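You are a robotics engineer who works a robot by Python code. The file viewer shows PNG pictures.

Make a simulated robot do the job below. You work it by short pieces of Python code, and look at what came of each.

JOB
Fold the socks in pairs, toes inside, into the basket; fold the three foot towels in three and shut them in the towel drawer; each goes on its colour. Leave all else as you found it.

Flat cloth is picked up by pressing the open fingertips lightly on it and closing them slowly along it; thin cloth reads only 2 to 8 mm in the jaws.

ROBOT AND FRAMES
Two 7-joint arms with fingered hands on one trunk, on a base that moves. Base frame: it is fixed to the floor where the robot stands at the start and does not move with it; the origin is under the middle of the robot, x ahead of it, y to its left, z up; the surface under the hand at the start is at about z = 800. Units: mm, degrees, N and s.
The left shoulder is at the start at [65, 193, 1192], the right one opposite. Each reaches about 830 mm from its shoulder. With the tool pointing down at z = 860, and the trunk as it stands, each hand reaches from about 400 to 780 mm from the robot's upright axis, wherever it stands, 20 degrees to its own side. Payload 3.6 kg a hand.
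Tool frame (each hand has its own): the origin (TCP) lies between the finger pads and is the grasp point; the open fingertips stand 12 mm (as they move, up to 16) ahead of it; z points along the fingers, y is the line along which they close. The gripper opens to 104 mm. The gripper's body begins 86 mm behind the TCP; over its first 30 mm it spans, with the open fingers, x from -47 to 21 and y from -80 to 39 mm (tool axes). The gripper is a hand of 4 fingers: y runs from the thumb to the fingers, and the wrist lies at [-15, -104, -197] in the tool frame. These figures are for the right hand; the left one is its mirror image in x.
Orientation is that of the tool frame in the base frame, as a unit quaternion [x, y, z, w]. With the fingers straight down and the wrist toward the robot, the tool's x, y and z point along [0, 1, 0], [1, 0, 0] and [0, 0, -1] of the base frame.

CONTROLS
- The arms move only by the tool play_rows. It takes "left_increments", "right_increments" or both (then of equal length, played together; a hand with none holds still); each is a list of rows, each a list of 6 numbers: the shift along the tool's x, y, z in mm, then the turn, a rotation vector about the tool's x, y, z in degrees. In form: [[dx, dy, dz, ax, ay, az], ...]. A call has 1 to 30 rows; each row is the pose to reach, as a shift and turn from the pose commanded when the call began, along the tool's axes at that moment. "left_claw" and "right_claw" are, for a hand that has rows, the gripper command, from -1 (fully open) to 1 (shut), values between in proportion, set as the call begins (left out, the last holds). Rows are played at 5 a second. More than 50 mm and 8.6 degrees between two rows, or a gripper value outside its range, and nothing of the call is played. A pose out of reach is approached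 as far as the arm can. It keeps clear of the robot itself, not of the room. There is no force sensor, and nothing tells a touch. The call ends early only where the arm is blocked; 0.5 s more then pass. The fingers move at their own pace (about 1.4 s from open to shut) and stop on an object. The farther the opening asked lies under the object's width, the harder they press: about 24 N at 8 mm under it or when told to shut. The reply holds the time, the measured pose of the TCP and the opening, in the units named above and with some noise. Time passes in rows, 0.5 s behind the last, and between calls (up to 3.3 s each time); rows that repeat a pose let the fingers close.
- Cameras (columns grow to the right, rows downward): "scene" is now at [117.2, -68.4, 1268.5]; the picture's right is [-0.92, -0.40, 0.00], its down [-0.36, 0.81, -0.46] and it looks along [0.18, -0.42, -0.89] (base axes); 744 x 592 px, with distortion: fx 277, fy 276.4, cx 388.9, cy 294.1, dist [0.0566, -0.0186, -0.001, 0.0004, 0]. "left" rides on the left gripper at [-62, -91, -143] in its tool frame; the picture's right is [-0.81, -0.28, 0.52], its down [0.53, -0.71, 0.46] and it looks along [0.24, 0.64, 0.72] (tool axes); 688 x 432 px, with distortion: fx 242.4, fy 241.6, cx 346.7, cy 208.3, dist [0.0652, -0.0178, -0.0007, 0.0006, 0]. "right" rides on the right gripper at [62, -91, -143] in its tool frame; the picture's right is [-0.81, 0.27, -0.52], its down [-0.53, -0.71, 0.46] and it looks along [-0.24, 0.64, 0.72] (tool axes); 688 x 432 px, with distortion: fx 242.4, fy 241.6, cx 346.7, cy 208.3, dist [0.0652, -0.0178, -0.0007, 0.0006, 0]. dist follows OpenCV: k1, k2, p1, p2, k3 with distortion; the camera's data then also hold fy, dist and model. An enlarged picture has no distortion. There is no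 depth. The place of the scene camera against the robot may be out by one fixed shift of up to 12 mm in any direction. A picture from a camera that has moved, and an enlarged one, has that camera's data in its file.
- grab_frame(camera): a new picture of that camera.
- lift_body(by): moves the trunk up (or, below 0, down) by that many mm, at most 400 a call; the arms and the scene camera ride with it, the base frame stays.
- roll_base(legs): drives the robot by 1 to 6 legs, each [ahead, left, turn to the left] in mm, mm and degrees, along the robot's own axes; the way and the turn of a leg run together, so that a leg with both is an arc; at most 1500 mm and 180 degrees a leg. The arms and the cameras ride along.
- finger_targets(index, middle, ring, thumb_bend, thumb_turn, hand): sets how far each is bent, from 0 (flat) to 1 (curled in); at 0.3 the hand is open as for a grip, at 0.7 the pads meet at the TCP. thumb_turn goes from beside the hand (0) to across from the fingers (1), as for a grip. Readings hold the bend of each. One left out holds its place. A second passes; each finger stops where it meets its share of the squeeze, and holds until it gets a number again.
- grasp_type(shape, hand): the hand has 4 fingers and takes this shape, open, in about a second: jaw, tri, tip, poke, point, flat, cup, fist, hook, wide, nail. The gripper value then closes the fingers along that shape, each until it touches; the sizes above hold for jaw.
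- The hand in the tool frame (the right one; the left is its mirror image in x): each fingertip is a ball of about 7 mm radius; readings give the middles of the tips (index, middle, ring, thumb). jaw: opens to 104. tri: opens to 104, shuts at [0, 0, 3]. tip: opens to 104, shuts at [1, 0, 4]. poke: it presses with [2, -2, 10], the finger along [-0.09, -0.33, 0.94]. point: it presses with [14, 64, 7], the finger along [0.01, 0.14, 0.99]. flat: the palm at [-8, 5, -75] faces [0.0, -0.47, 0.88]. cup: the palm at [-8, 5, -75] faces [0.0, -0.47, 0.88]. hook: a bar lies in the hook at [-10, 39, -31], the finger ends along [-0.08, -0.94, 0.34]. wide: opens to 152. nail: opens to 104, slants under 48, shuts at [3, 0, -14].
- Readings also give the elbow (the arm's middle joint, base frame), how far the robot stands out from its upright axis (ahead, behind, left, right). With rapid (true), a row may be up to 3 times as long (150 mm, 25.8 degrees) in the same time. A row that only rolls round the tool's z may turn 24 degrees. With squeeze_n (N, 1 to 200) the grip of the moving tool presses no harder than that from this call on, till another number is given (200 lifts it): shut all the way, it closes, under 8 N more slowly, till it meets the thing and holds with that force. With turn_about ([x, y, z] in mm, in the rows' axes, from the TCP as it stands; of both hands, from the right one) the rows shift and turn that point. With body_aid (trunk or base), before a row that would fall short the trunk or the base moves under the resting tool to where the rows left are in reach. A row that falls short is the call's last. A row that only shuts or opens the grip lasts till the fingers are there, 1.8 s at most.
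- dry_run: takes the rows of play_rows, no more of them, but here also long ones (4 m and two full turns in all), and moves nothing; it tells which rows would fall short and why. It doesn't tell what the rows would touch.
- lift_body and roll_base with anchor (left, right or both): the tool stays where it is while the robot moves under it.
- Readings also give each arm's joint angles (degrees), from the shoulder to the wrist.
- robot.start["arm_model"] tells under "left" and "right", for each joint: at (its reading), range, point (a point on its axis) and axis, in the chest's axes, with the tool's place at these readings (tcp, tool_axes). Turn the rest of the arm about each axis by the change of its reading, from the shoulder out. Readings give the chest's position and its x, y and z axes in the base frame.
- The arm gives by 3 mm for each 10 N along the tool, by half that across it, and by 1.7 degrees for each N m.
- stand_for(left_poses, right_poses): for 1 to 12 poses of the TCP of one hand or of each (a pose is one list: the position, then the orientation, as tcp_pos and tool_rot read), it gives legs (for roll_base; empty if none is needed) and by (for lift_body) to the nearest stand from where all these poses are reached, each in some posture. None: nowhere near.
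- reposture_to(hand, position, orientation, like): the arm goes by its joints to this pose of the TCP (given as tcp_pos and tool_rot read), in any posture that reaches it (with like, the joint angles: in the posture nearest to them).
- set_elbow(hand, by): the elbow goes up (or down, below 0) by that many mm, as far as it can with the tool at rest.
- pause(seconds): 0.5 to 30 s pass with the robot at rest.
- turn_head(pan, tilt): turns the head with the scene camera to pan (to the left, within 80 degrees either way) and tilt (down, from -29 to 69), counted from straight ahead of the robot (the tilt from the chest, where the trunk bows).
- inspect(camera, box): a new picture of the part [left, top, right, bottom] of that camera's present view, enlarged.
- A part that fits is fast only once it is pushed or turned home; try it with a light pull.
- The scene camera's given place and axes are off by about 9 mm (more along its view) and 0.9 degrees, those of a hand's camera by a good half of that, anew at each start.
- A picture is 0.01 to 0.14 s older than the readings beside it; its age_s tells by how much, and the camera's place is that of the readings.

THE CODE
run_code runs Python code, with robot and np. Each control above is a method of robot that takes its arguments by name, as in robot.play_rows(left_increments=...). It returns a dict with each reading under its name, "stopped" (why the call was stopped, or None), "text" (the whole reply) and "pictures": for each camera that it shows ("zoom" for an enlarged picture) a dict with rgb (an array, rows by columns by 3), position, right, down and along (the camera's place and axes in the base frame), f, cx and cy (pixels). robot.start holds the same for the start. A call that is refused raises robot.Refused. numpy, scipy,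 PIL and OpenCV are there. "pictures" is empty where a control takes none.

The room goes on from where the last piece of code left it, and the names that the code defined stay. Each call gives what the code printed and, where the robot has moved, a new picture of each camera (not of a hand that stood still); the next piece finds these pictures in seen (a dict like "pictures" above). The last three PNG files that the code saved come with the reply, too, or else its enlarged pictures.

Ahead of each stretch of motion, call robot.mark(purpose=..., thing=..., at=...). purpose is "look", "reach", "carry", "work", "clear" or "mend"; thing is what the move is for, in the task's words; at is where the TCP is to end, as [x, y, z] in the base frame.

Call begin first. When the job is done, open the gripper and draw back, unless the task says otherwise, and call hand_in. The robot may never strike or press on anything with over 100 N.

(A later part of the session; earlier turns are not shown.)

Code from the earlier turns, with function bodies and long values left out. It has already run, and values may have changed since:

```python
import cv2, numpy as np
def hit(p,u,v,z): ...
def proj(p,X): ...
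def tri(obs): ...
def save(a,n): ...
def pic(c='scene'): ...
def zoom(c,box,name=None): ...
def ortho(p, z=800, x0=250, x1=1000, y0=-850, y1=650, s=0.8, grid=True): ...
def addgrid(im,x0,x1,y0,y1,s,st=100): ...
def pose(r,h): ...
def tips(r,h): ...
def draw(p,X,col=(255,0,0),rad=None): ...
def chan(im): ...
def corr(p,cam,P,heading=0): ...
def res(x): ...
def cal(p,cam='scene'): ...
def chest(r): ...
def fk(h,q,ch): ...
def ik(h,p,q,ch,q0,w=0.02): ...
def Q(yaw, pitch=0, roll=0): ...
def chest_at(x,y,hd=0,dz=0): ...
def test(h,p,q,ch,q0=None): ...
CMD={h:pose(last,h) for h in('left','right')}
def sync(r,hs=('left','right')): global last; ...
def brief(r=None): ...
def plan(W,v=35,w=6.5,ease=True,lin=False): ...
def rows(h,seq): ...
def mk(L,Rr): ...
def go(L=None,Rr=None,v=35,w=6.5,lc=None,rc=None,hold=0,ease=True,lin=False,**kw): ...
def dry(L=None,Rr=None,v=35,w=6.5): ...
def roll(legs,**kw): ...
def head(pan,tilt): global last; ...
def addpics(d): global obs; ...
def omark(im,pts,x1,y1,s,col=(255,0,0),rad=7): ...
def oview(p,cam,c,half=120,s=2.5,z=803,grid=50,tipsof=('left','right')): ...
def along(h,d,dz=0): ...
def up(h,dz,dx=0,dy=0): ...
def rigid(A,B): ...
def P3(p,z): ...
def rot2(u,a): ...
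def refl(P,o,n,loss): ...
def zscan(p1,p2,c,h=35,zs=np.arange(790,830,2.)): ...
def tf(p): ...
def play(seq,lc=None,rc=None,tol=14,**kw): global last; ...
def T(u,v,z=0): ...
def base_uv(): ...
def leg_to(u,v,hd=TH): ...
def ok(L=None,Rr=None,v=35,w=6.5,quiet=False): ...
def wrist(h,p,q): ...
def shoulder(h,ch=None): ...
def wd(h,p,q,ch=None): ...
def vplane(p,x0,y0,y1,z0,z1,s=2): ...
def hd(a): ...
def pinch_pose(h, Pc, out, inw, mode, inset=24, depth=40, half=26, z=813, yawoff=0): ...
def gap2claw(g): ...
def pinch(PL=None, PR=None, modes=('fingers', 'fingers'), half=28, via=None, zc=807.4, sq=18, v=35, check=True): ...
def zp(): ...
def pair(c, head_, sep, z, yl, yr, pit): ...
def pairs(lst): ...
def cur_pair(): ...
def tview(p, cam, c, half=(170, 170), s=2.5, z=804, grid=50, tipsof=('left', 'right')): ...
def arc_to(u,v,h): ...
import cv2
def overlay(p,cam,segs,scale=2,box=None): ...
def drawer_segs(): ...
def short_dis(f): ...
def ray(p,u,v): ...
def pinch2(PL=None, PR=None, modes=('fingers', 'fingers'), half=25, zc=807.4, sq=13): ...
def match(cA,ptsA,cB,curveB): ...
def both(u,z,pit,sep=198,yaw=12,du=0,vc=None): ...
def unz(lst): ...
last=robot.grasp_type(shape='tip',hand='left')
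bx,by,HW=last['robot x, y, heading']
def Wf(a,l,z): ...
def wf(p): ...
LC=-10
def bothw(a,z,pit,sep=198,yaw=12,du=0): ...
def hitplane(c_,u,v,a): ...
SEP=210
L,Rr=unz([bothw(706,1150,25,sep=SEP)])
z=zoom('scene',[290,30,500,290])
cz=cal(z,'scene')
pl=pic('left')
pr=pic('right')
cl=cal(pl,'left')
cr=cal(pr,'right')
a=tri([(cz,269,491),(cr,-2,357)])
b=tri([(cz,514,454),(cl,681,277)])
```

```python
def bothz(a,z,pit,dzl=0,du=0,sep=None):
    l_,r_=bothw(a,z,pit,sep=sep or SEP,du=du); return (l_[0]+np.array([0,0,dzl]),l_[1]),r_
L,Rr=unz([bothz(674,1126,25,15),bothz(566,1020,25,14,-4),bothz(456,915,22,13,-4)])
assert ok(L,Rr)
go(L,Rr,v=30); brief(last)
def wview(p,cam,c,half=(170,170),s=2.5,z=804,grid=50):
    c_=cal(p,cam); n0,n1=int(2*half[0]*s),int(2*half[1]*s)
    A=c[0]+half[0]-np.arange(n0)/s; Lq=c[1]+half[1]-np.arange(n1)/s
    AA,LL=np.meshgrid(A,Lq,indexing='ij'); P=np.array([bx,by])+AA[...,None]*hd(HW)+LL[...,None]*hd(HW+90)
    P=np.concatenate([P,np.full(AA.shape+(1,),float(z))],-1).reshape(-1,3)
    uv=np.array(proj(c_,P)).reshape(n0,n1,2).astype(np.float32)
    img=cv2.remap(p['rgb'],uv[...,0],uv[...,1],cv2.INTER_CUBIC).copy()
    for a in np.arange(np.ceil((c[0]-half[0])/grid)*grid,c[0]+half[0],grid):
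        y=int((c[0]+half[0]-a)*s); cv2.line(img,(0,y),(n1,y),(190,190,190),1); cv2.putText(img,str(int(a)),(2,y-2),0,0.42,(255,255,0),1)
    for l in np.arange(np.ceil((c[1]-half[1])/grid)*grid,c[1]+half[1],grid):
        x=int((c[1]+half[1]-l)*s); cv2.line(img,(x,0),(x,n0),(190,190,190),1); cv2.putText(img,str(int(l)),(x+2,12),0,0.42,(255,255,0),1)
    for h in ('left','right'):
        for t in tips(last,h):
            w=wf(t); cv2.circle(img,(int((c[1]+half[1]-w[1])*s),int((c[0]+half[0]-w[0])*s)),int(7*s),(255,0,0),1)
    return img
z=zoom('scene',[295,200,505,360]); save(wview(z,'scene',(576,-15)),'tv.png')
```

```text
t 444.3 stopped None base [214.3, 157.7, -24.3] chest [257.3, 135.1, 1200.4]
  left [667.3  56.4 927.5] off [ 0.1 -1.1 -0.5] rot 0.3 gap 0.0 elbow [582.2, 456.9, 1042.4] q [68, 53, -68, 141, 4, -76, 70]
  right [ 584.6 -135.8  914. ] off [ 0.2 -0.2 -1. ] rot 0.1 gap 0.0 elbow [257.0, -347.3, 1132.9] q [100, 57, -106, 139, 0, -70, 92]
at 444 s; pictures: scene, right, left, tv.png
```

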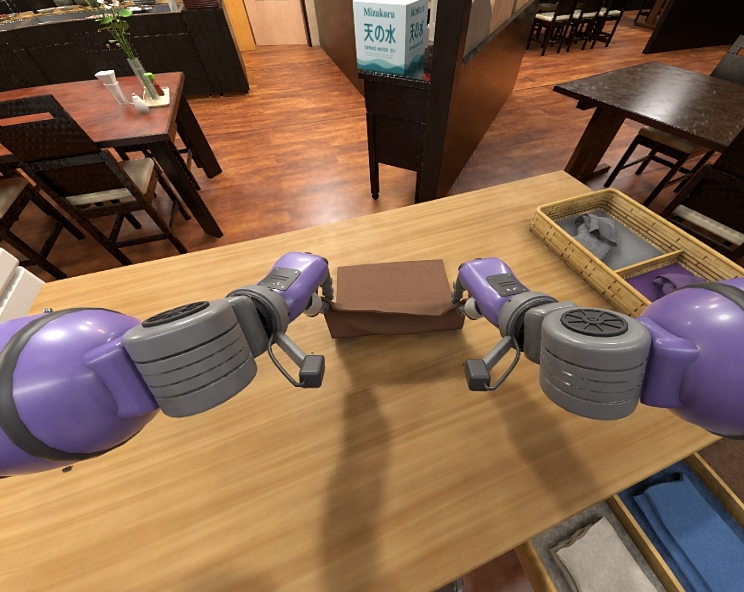

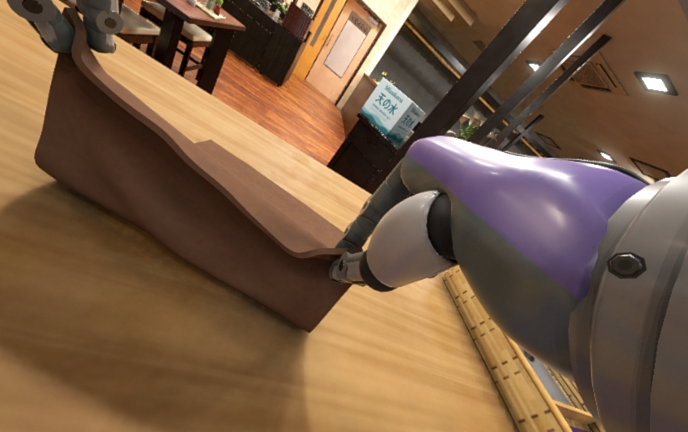

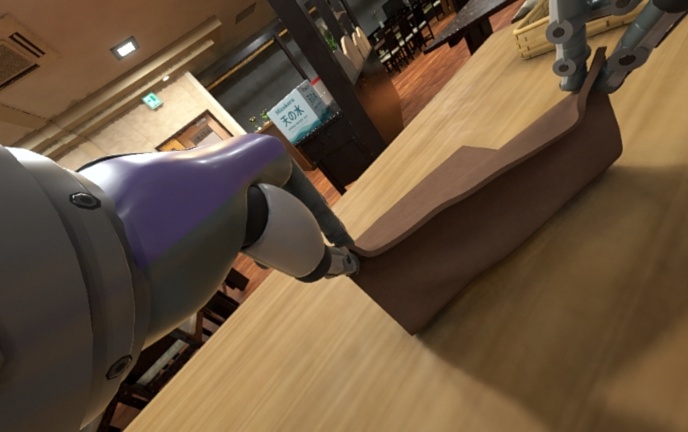

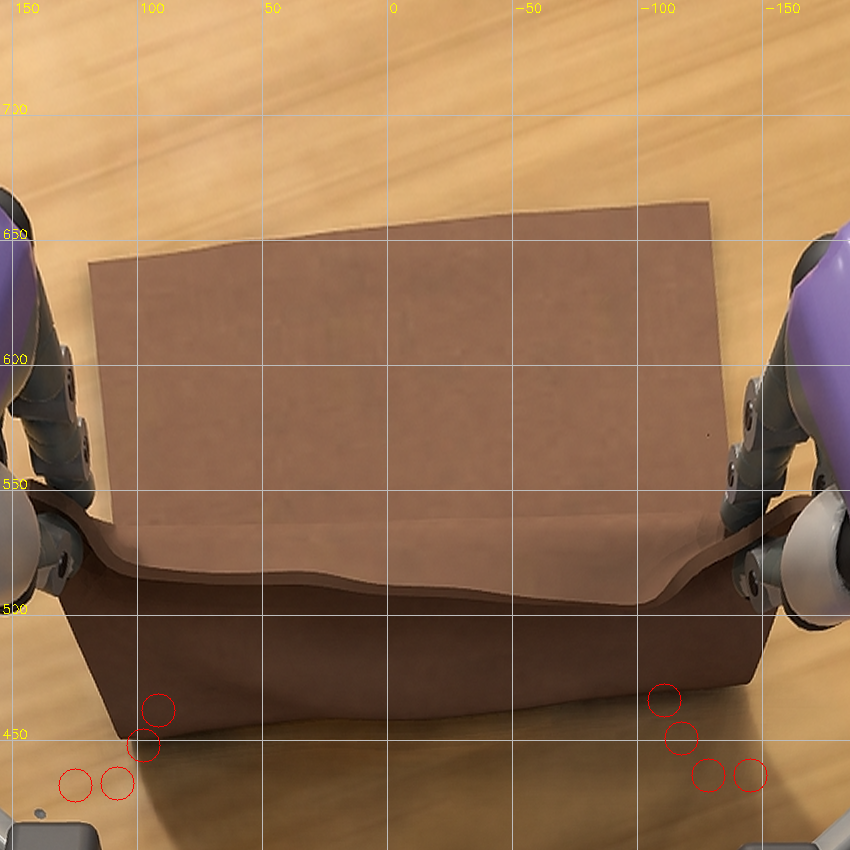

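```python
cL_,cR_=Wf(641,119,0),Wf(665,-129,0)
HW=HW+5.6
print(wf(cL_),wf(cR_))
FAR=float((wf(cL_)[0]+wf(cR_)[0])/2); LL_=float(wf(cL_)[1]); LR_=float(wf(cR_)[1]); LC=(LL_-14+LR_+23)/2; SEP=210
print(FAR,LC, wf(CMD['left'][0]),wf(CMD['right'][0]))
robot.mark(purpose='work',thing='brown foot towel (first fold)',at=[float(x) for x in Wf(FAR-141,LC,825)])
L,Rr=unz([bothz(FAR-187,882,10,9,6),bothz(FAR-156,847,-3,3,12),bothz(FAR-141,825,-12,0,14)])
assert ok(L,Rr)
go(L,Rr,v=[22,18,12]); brief(last)
z=zoom('scene',[295,210,505,370]); save(wview(z,'scene',(FAR-105,LC),z=806),'tv.png')
```

```text
[649.6  55.9   0. ] [ 649.2 -193.3    0. ]
649.4000000000001 -64.2 [461.1  50.2 928. ] [ 444.6 -159.1  915. ]
t 446.6 stopped None base [214.3, 157.7, -24.3] chest [257.8, 135.4, 1198.8]
  left [715.5  29.5 826.3] off [-0.1 -1.6  1.3] rot 0.5 gap 0.0 elbow [617.0, 358.9, 1031.1] q [78, 36, -67, 103, 40, -80, 54]
  right [ 634.1 -162.5  826.6] off [-0.9  0.8  1.6] rot 0.3 gap 0.0 elbow [351.9, -317.7, 1164.2] q [112, 40, -113, 102, 58, -50, 59]
at 447 s; pictures: scene, right, left, tv.png
```

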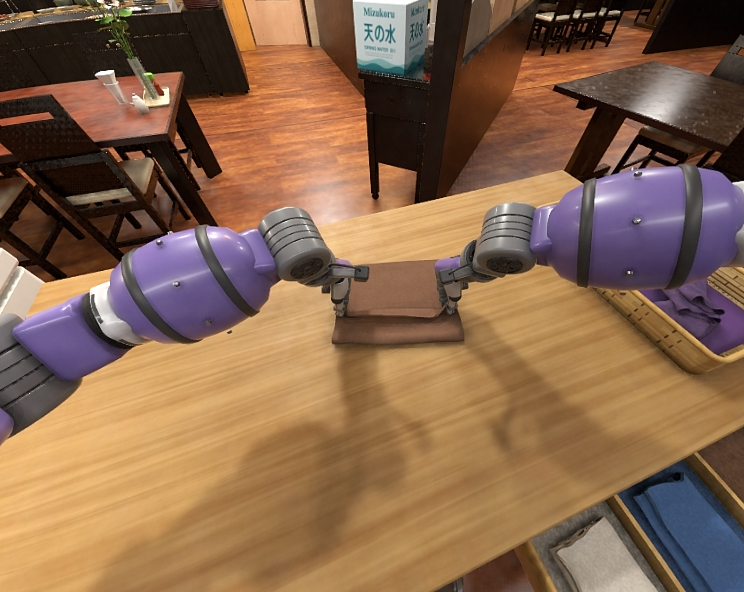

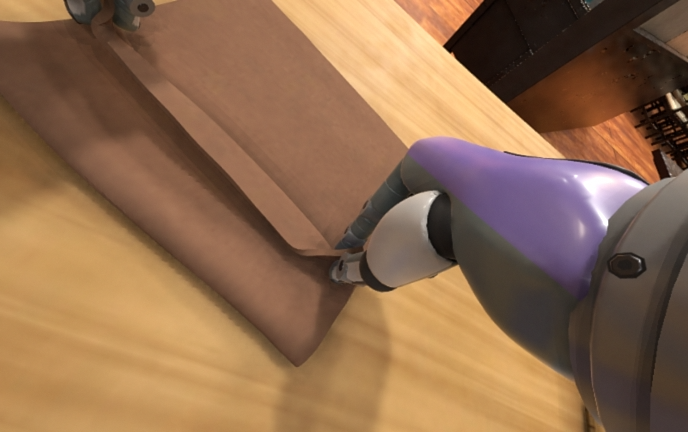

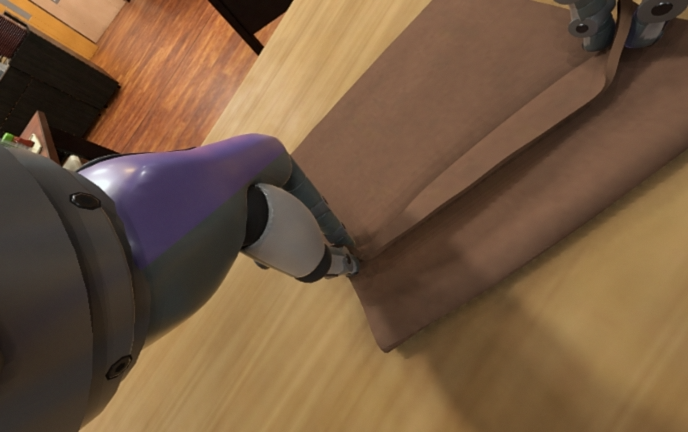

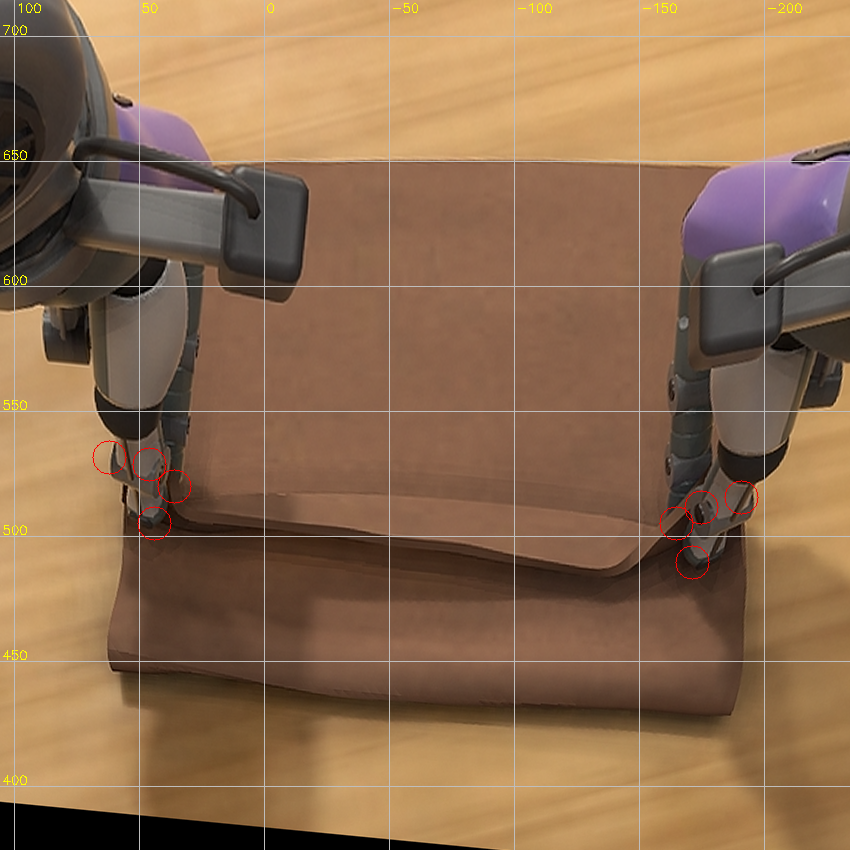

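```python
zr=zoom('right',[0,0,220,200]); zl=zoom('left',[320,210,480,370]); zs=zoom('scene',[320,285,475,355])
```

```text
at 447 s; pictures: 665_zoom.png, 666_zoom.png, 667_zoom.png
```

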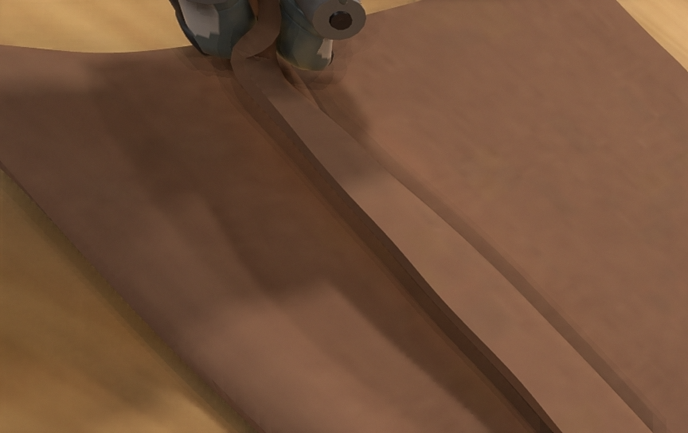

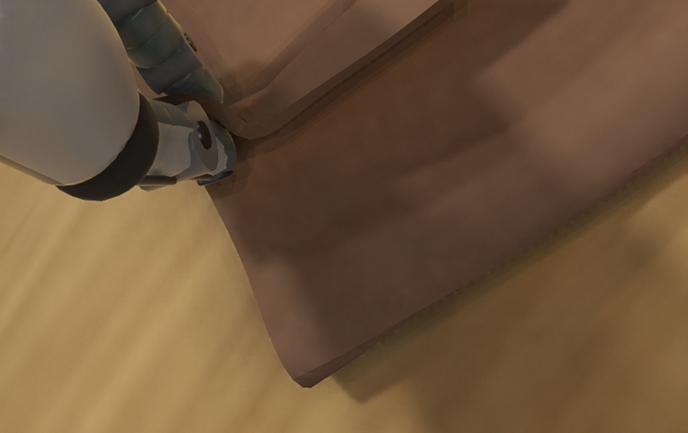

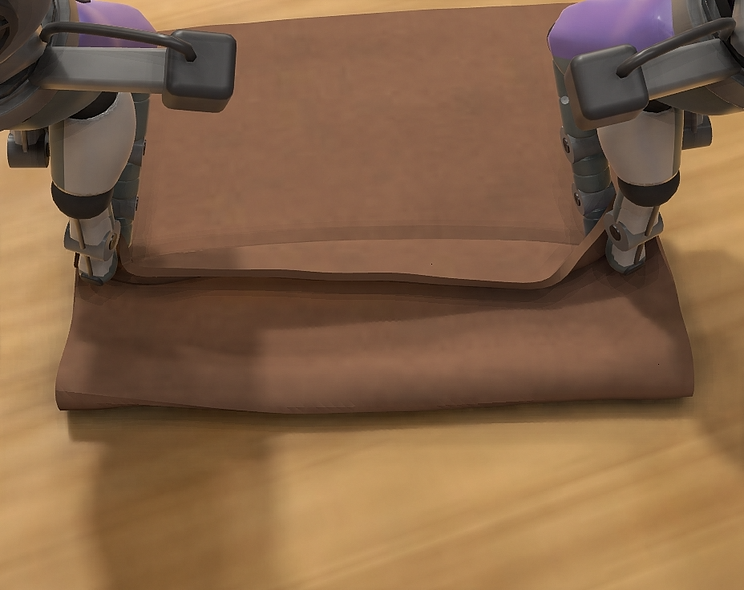

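```python
robot.mark(purpose='clear',thing='brown foot towel',at=[float(x) for x in Wf(FAR-120,LC,850)])
c=gap2claw(35)
L,Rr=unz([bothz(FAR-134,830,-8,0,10)])
go(L,Rr,v=4,ease=False,lc=c,rc=c,hold=1)
PL=pinch_pose('left',Wf(FAR,LL_,0),HW,HW-90,'fingers',inset=22,depth=41,half=25,z=813.5,yawoff=-8)
PR=pinch_pose('right',Wf(FAR,LR_,0),HW,HW+90,'fingers',inset=22,depth=41,half=25,z=813.5,yawoff=8)
robot.mark(purpose='reach',thing='brown foot towel (far corners)',at=[float(x) for x in (PL[0]+PR[0])/2])
L,Rr=unz([bothz(FAR-118,857,-5,0,8),bothz(FAR-60,868,-2,0,0)])
L+=[(PL[0]+np.array([0,0,30]),PL[1])]; Rr+=[(PR[0]+np.array([0,0,30]),PR[1])]
assert ok(L+[PL],Rr+[PR])
go(L,Rr,v=26); brief(last)
z=zoom('scene',[295,210,505,370]); save(wview(z,'scene',(FAR-105,LC),z=806),'tv.png')
```

```text
t 449.8 stopped None base [214.3, 157.7, -24.3] chest [258.7, 135.6, 1200.5]
  left [826.1 -12.9 844. ] off [1.  0.4 0.5] rot 0.3 gap 34.3 elbow [629.5, 308.4, 1044.1] q [83, 27, -65, 82, 35, -69, 49]
  right [ 757.7 -206.9  843.4] off [-1.6  0.7 -0.1] rot 0.2 gap 36.9 elbow [399.9, -280.9, 1154.5] q [110, 29, -108, 75, 62, -41, 50]
at 450 s; pictures: scene, right, left, tv.png
```

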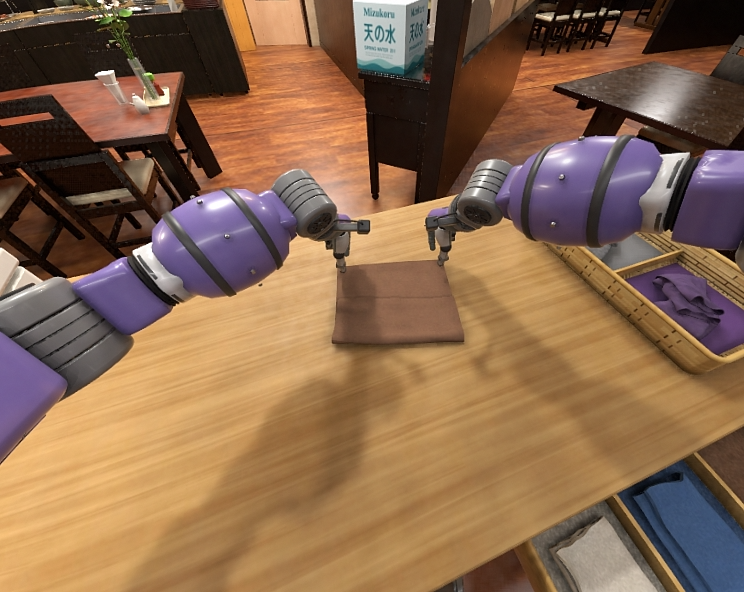

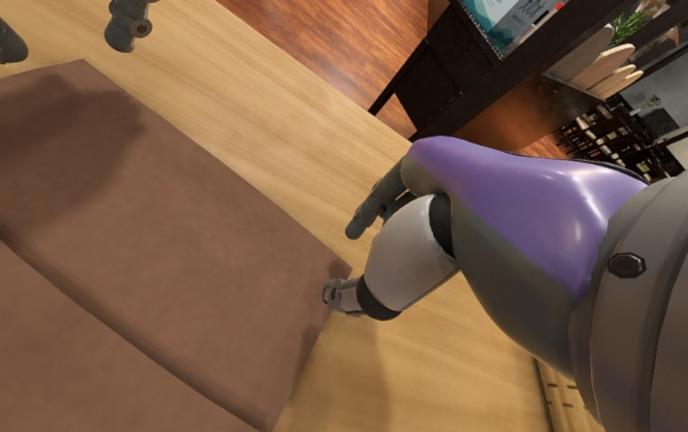

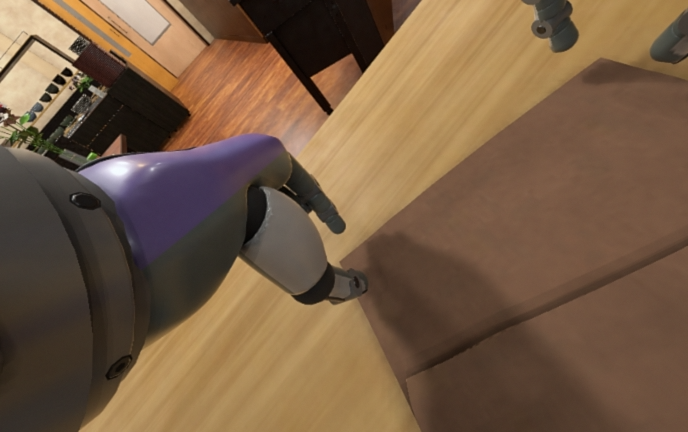

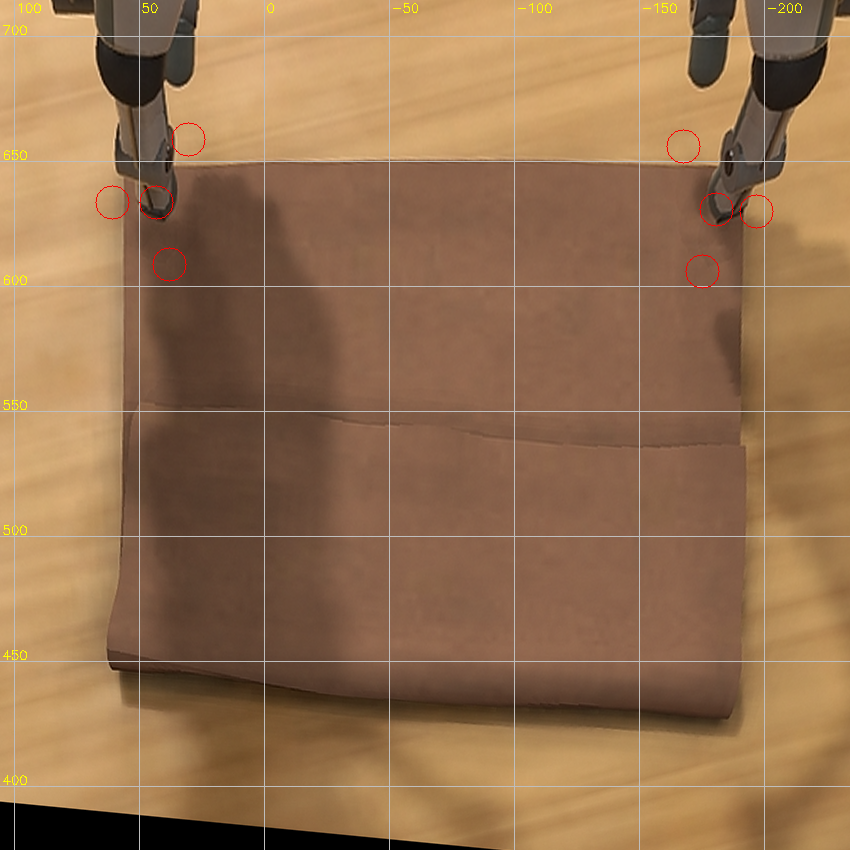

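```python
pinch2(PL,PR,sq=13)
zl=zoom('left',[280,170,440,320]); zr=zoom('right',[250,170,410,320])
```

```text
left outer tip z 808.7 [808.7 860.9 868.6 811.6] off 0.3 dz -1.3
right outer tip z 809.1 [809.1 861.9 871.5 812.5] off 1.3 dz -1.7
left [808.   -6.4 814.2] gap 0.0 [[-0.5, 6.0, 4.8], [8.0, -4.0, -51.4], [24.3, -6.9, -59.2], [-0.1, -10.6, 3.9]]
right [ 742.2 -203.6  814.1] gap 13.2 [[0.9, 8.9, 2.5], [-7.8, -2.2, -58.6], [-25.8, -4.1, -65.9], [0.8, -7.6, 0.7]]
at 453 s; pictures: scene, right, left, 675_zoom.png, 676_zoom.png
```

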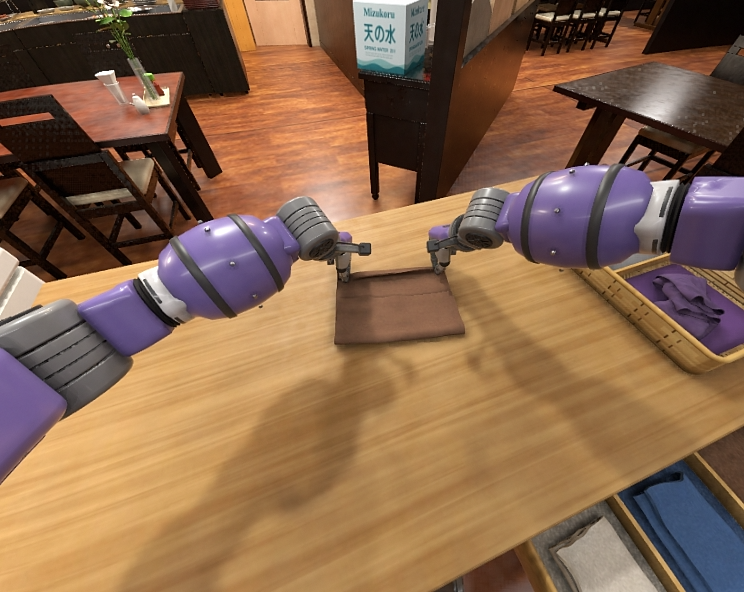

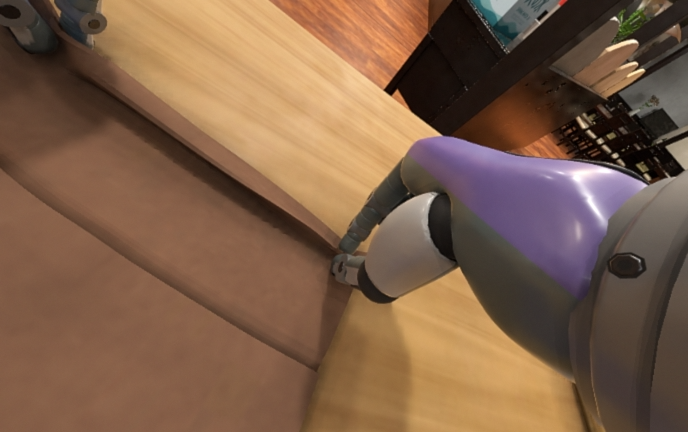

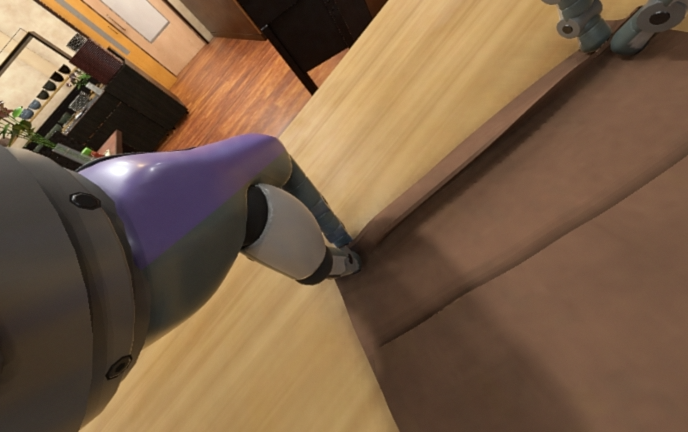

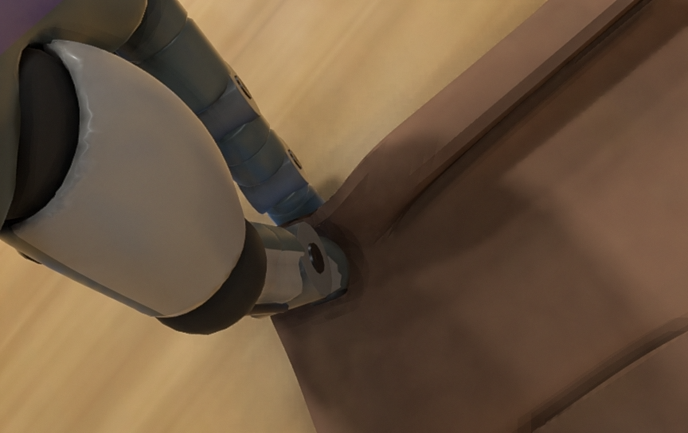

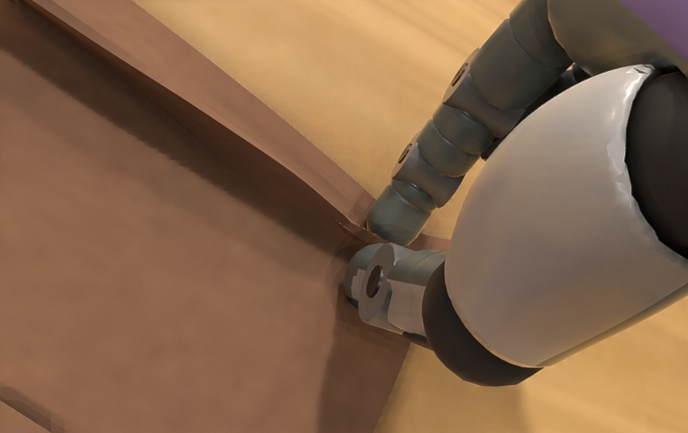

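```python
zl=zoom('left',[540,0,688,100]); zr=zoom('right',[0,0,148,100]); z=zoom('scene',[295,210,505,370]); save(zl['rgb'],'a.png'); save(zr['rgb'],'b.png'); save(wview(z,'scene',(FAR-105,LC),z=806),'tv.png'); print(last['right_bend'],last['left_bend'])
```

```text
[0.7, 1.0, 1.0, 0.67, 1.0] [0.67, 0.95, 0.97, 0.7, 1.0]
at 453 s; pictures: a.png, b.png, tv.png
```

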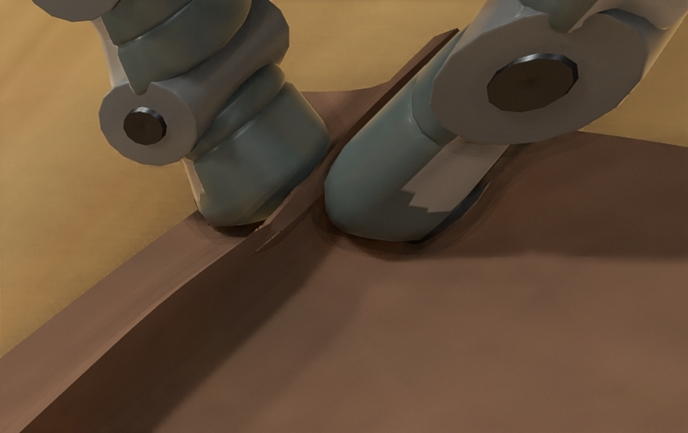

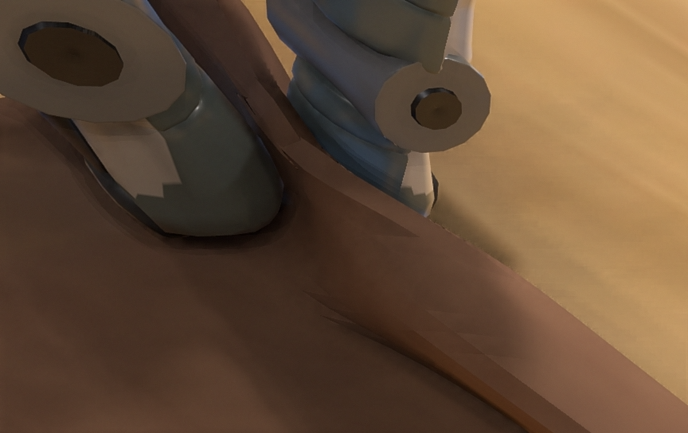

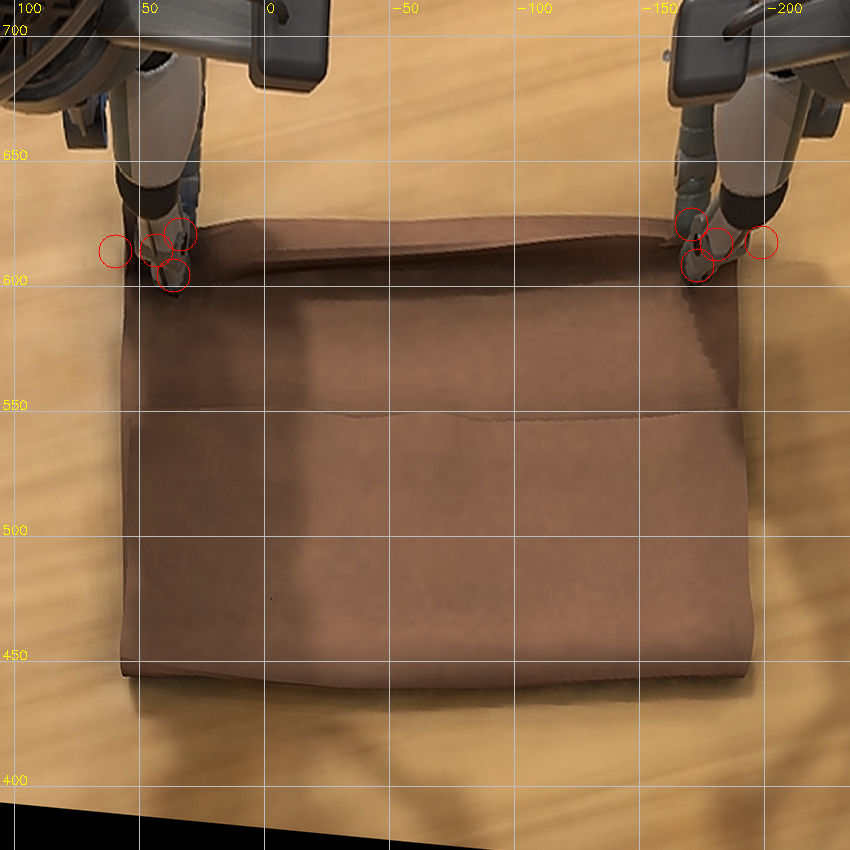

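```python
a,b=wf(CMD['left'][0]),wf(CMD['right'][0]); print(a,b); SEP=float(a[1]-b[1]); LC=float(a[1]+b[1])/2
robot.mark(purpose='work',thing='brown foot towel (second fold)',at=[float(x) for x in Wf(490,LC,834)])
def bw(a,z,pit,du=0): return bothw(a,z,pit,sep=SEP,yaw=8,du=du)
L,Rr=unz([bw(612,838,0),bw(586,866,5),bw(552,876,10),bw(516,860,15),bw(489,835,22)])
assert ok(L,Rr)
go(L,Rr,v=[14,22,22,22,14],squeeze_n=9); brief(last); print(last['left_fingertips'],last['right_fingertips'])
z=zoom('scene',[310,260,490,370]); save(z['rgb'],'a.png'); save(wview(z,'scene',(510,LC),(120,170),2.8,812,25),'tv.png')
```

```text
[617.6  36.1 812.2] [ 617.6 -173.5  811.8]
t 455.7 stopped None base [214.3, 157.7, -24.3] chest [258.9, 135.5, 1200.5]
  left [686.9  35.1 836.9] off [-2.2 -0.   1.9] rot 0.3 gap 0.0 elbow [567.3, 413.7, 991.1] q [61, 42, -73, 124, -13, -76, 79]
  right [ 620.2 -161.9  835.1] off [-1.7  1.5  0.1] rot 0.4 gap 8.8 elbow [266.8, -338.9, 1097.2] q [92, 53, -106, 121, -8, -56, 96]
[[-1.2, 6.9, 5.2], [8.6, -3.0, -58.8], [25.5, -5.5, -65.3], [-0.1, -8.9, 3.5]] [[1.0, 9.2, 3.6], [-7.8, -2.2, -58.6], [-25.8, -4.1, -65.9], [1.4, -7.0, 1.9]]
at 456 s; pictures: scene, right, left, a.png, tv.png
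```

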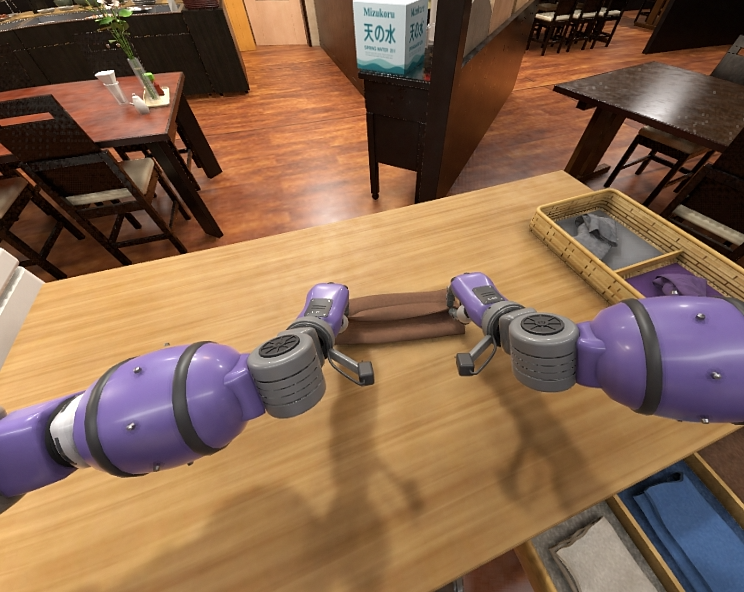

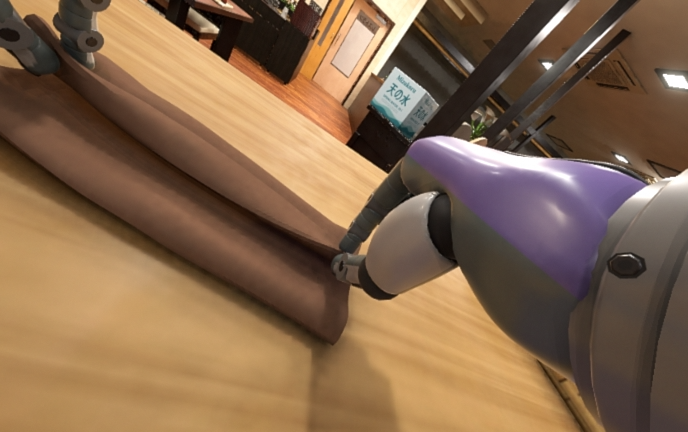

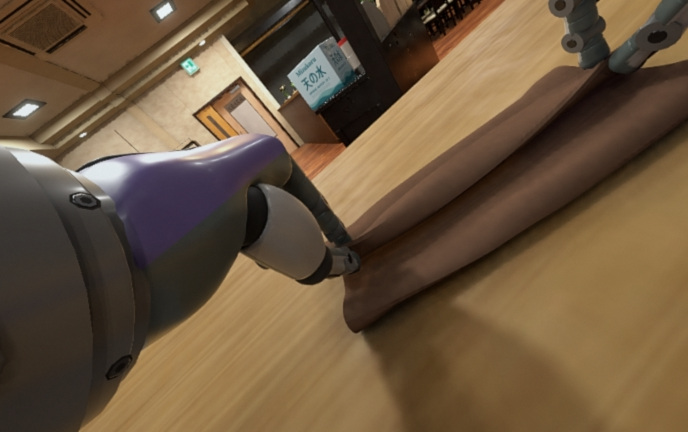

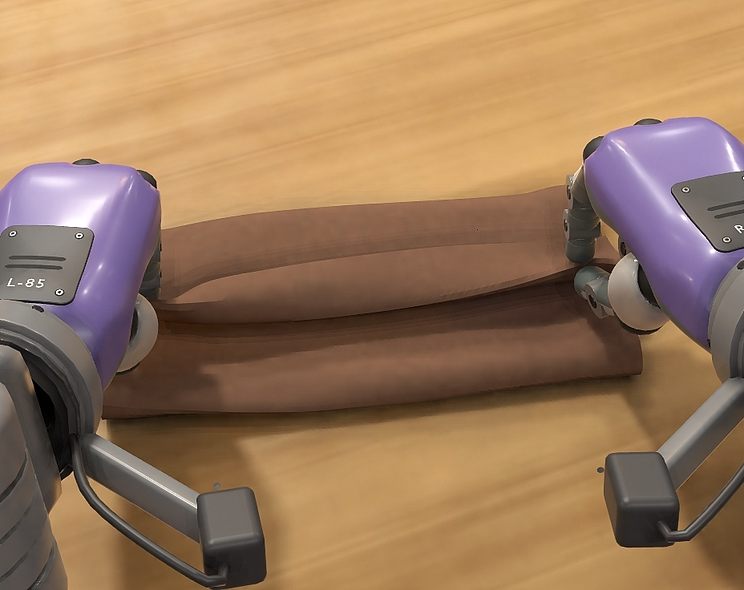

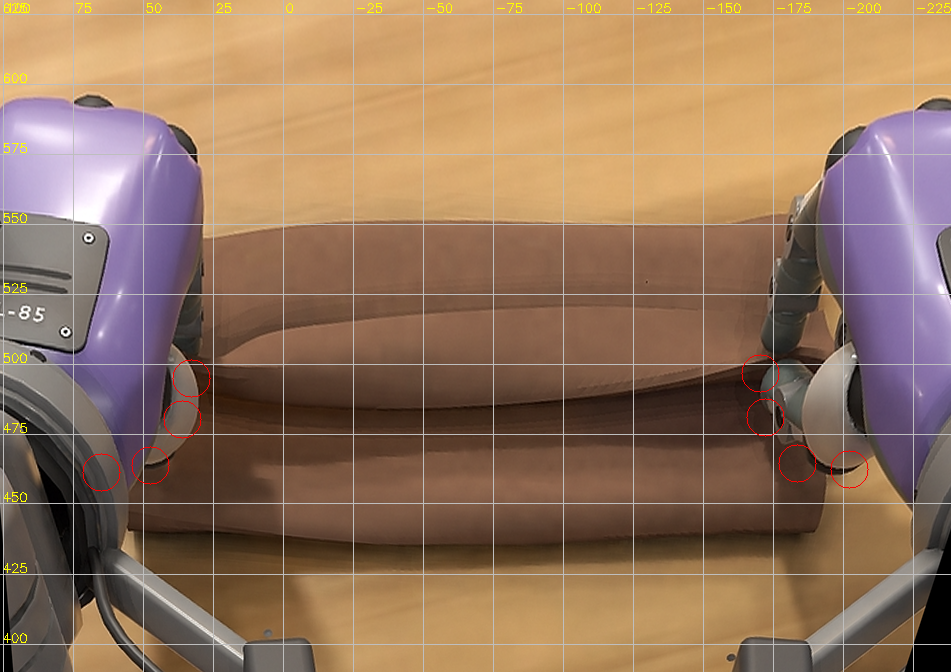

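```python
c=gap2claw(35)
L,Rr=unz([bw(481,836,16),bw(472,837,10)])
go(L,Rr,v=4,w=4,ease=False,lc=c,rc=c,hold=1); brief(last)
z=zoom('scene',[310,260,490,370]); save(z['rgb'],'a.png')
```

```text
t 457.0 stopped None base [214.3, 157.7, -24.3] chest [258.9, 135.5, 1200.5]
  left [672.7  41.3 836.9] off [-0.3  0.7 -0.1] rot 0.3 gap 37.2 elbow [585.4, 403.9, 1001.5] q [65, 42, -72, 125, 5, -82, 74]
  right [ 605.5 -157.9  835. ] off [-0.3  0.1 -2. ] rot 0.3 gap 36.8 elbow [280.8, -342.8, 1123.2] q [100, 52, -108, 122, 12, -57, 87]
at 457 s; pictures: scene, right, left, a.png
```

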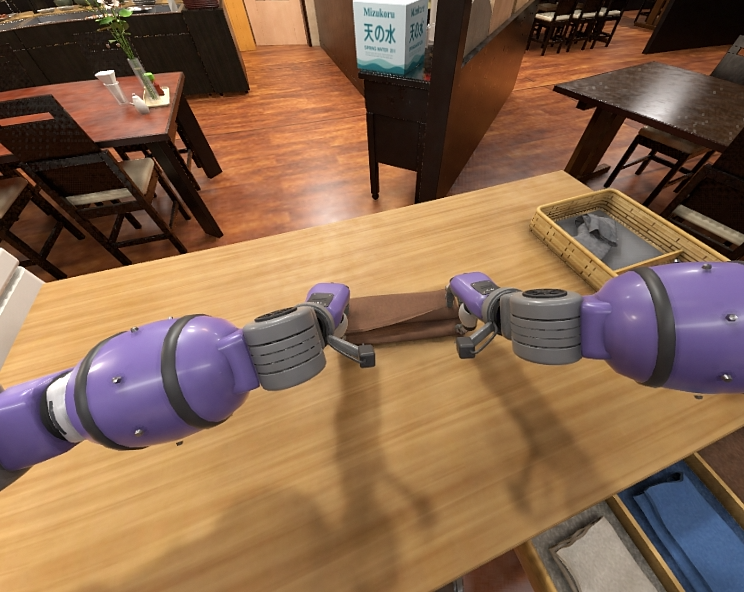

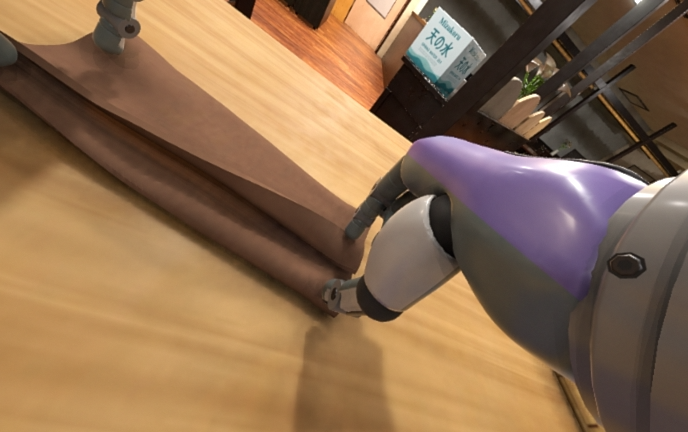

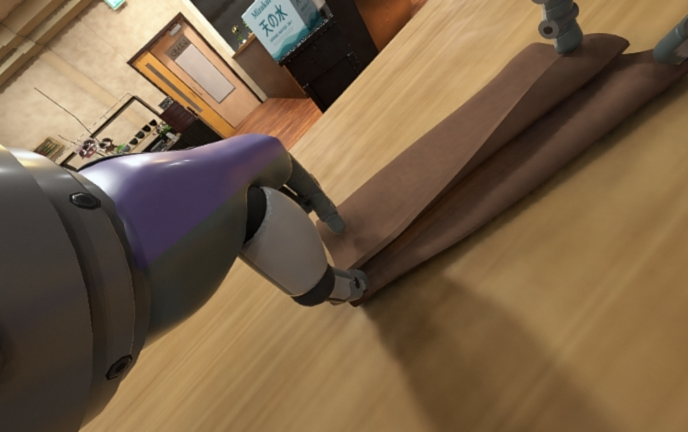

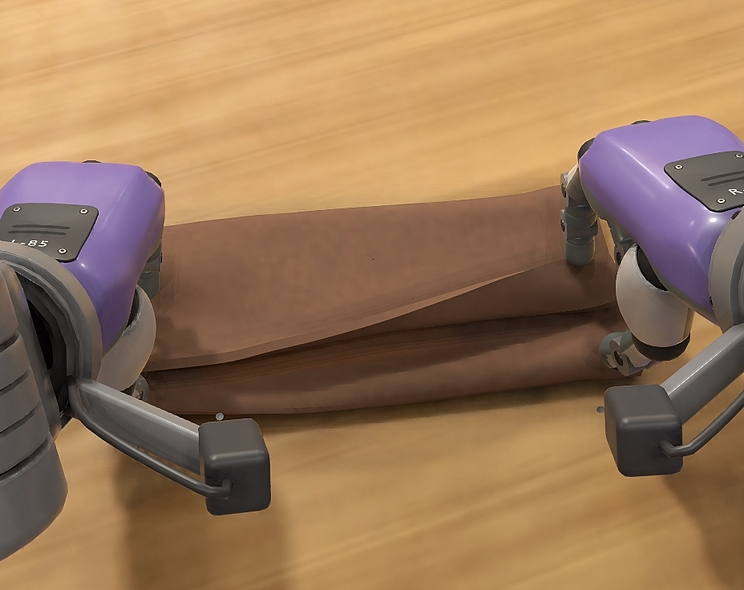

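```python
robot.mark(purpose='clear',thing='brown foot towel',at=[float(x) for x in Wf(480,LC,880)])
l0,r0=bw(462,868,10); r0=(Wf(474,LC-SEP/2-4,870),r0[1])
go([l0],[r0],v=14); brief(last)
z=zoom('scene',[310,260,490,370]); save(z['rgb'],'a.png')
```

```text
t 458.1 stopped None base [214.3, 157.7, -24.3] chest [258.8, 135.5, 1200.5]
  left [663.5  44.6 868.9] off [0.  0.8 0.9] rot 0.3 gap 37.2 elbow [588.6, 403.0, 1006.4] q [67, 42, -69, 130, 9, -87, 72]
  right [ 606.3 -160.1  869. ] off [-0.1  2.3 -1. ] rot 0.3 gap 36.8 elbow [276.7, -345.4, 1140.5] q [104, 54, -106, 126, 19, -58, 84]
at 458 s; pictures: scene, right, left, a.png
```

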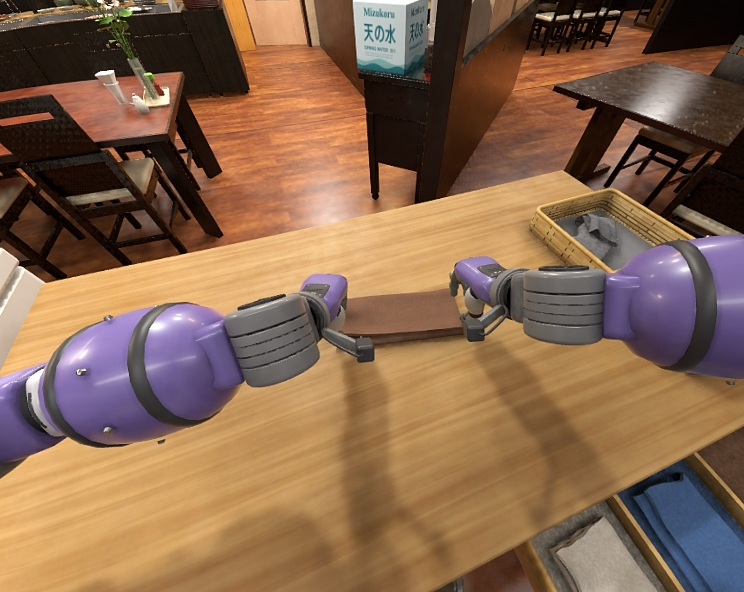

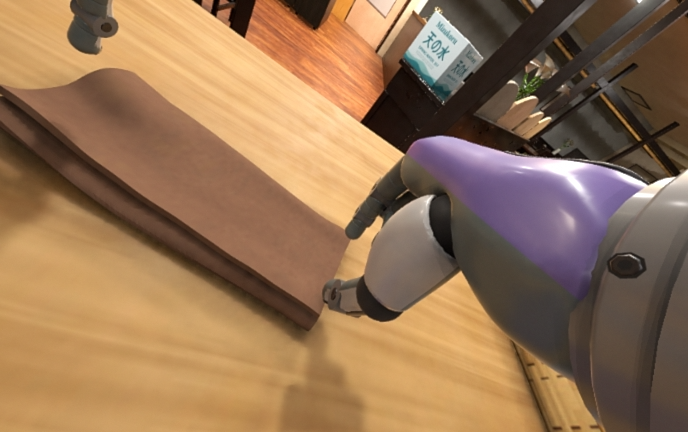

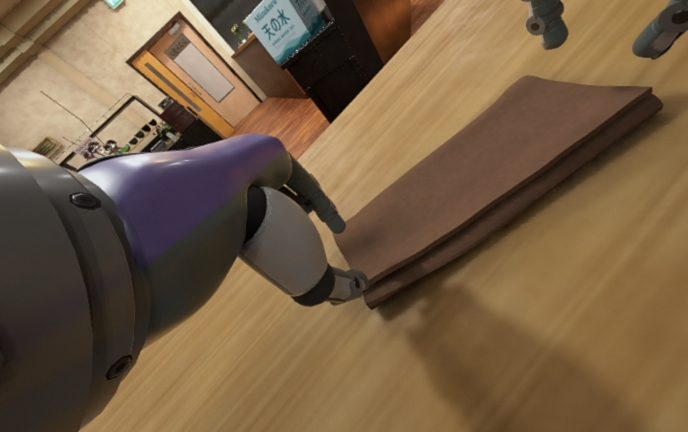

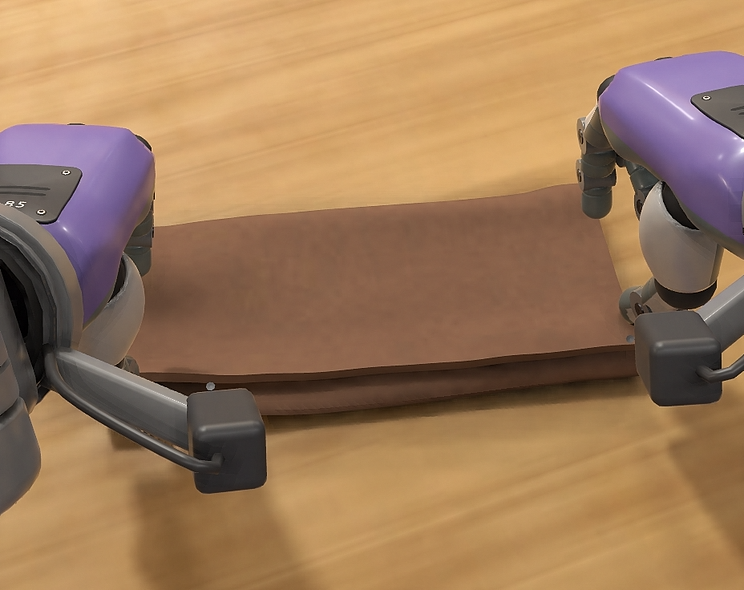

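```python
AC=492
robot.mark(purpose='reach',thing='brown foot towel (ends of the folded strip)',at=[float(x) for x in Wf(AC,LC,817)])
L,Rr=unz([bothw(478,876,12,sep=235,yaw=45),bothw(AC-2,878,13,sep=250,yaw=87)])
assert ok(L,Rr,w=8.3)
go(L,Rr,v=30,w=8.3)
last=robot.grasp_type(shape='jaw',hand='left'); last=robot.grasp_type(shape='jaw',hand='right')
brief(last)
z=zoom('scene',[310,260,490,370]); save(wview(z,'scene',(500,LC),(100,170),2.8,812,25),'tv.png')
```

```text
t 462.8 stopped None base [214.3, 157.7, -24.3] chest [257.9, 134.7, 1200.0]
  left [695.1  53.5 877.5] off [-1.4 -0.4 -0.5] rot 0.2 gap 104.0 elbow [619.6, 444.1, 1101.6] q [89, 54, -79, 98, 114, -45, -58]
  right [ 615.9 -180.8  877.4] off [-0.4  2.1 -0.6] rot 0.4 gap 102.0 elbow [328.3, -331.8, 1198.4] q [122, 45, -128, 82, -17, 48, 80]
at 463 s; pictures: scene, right, left, tv.png
```

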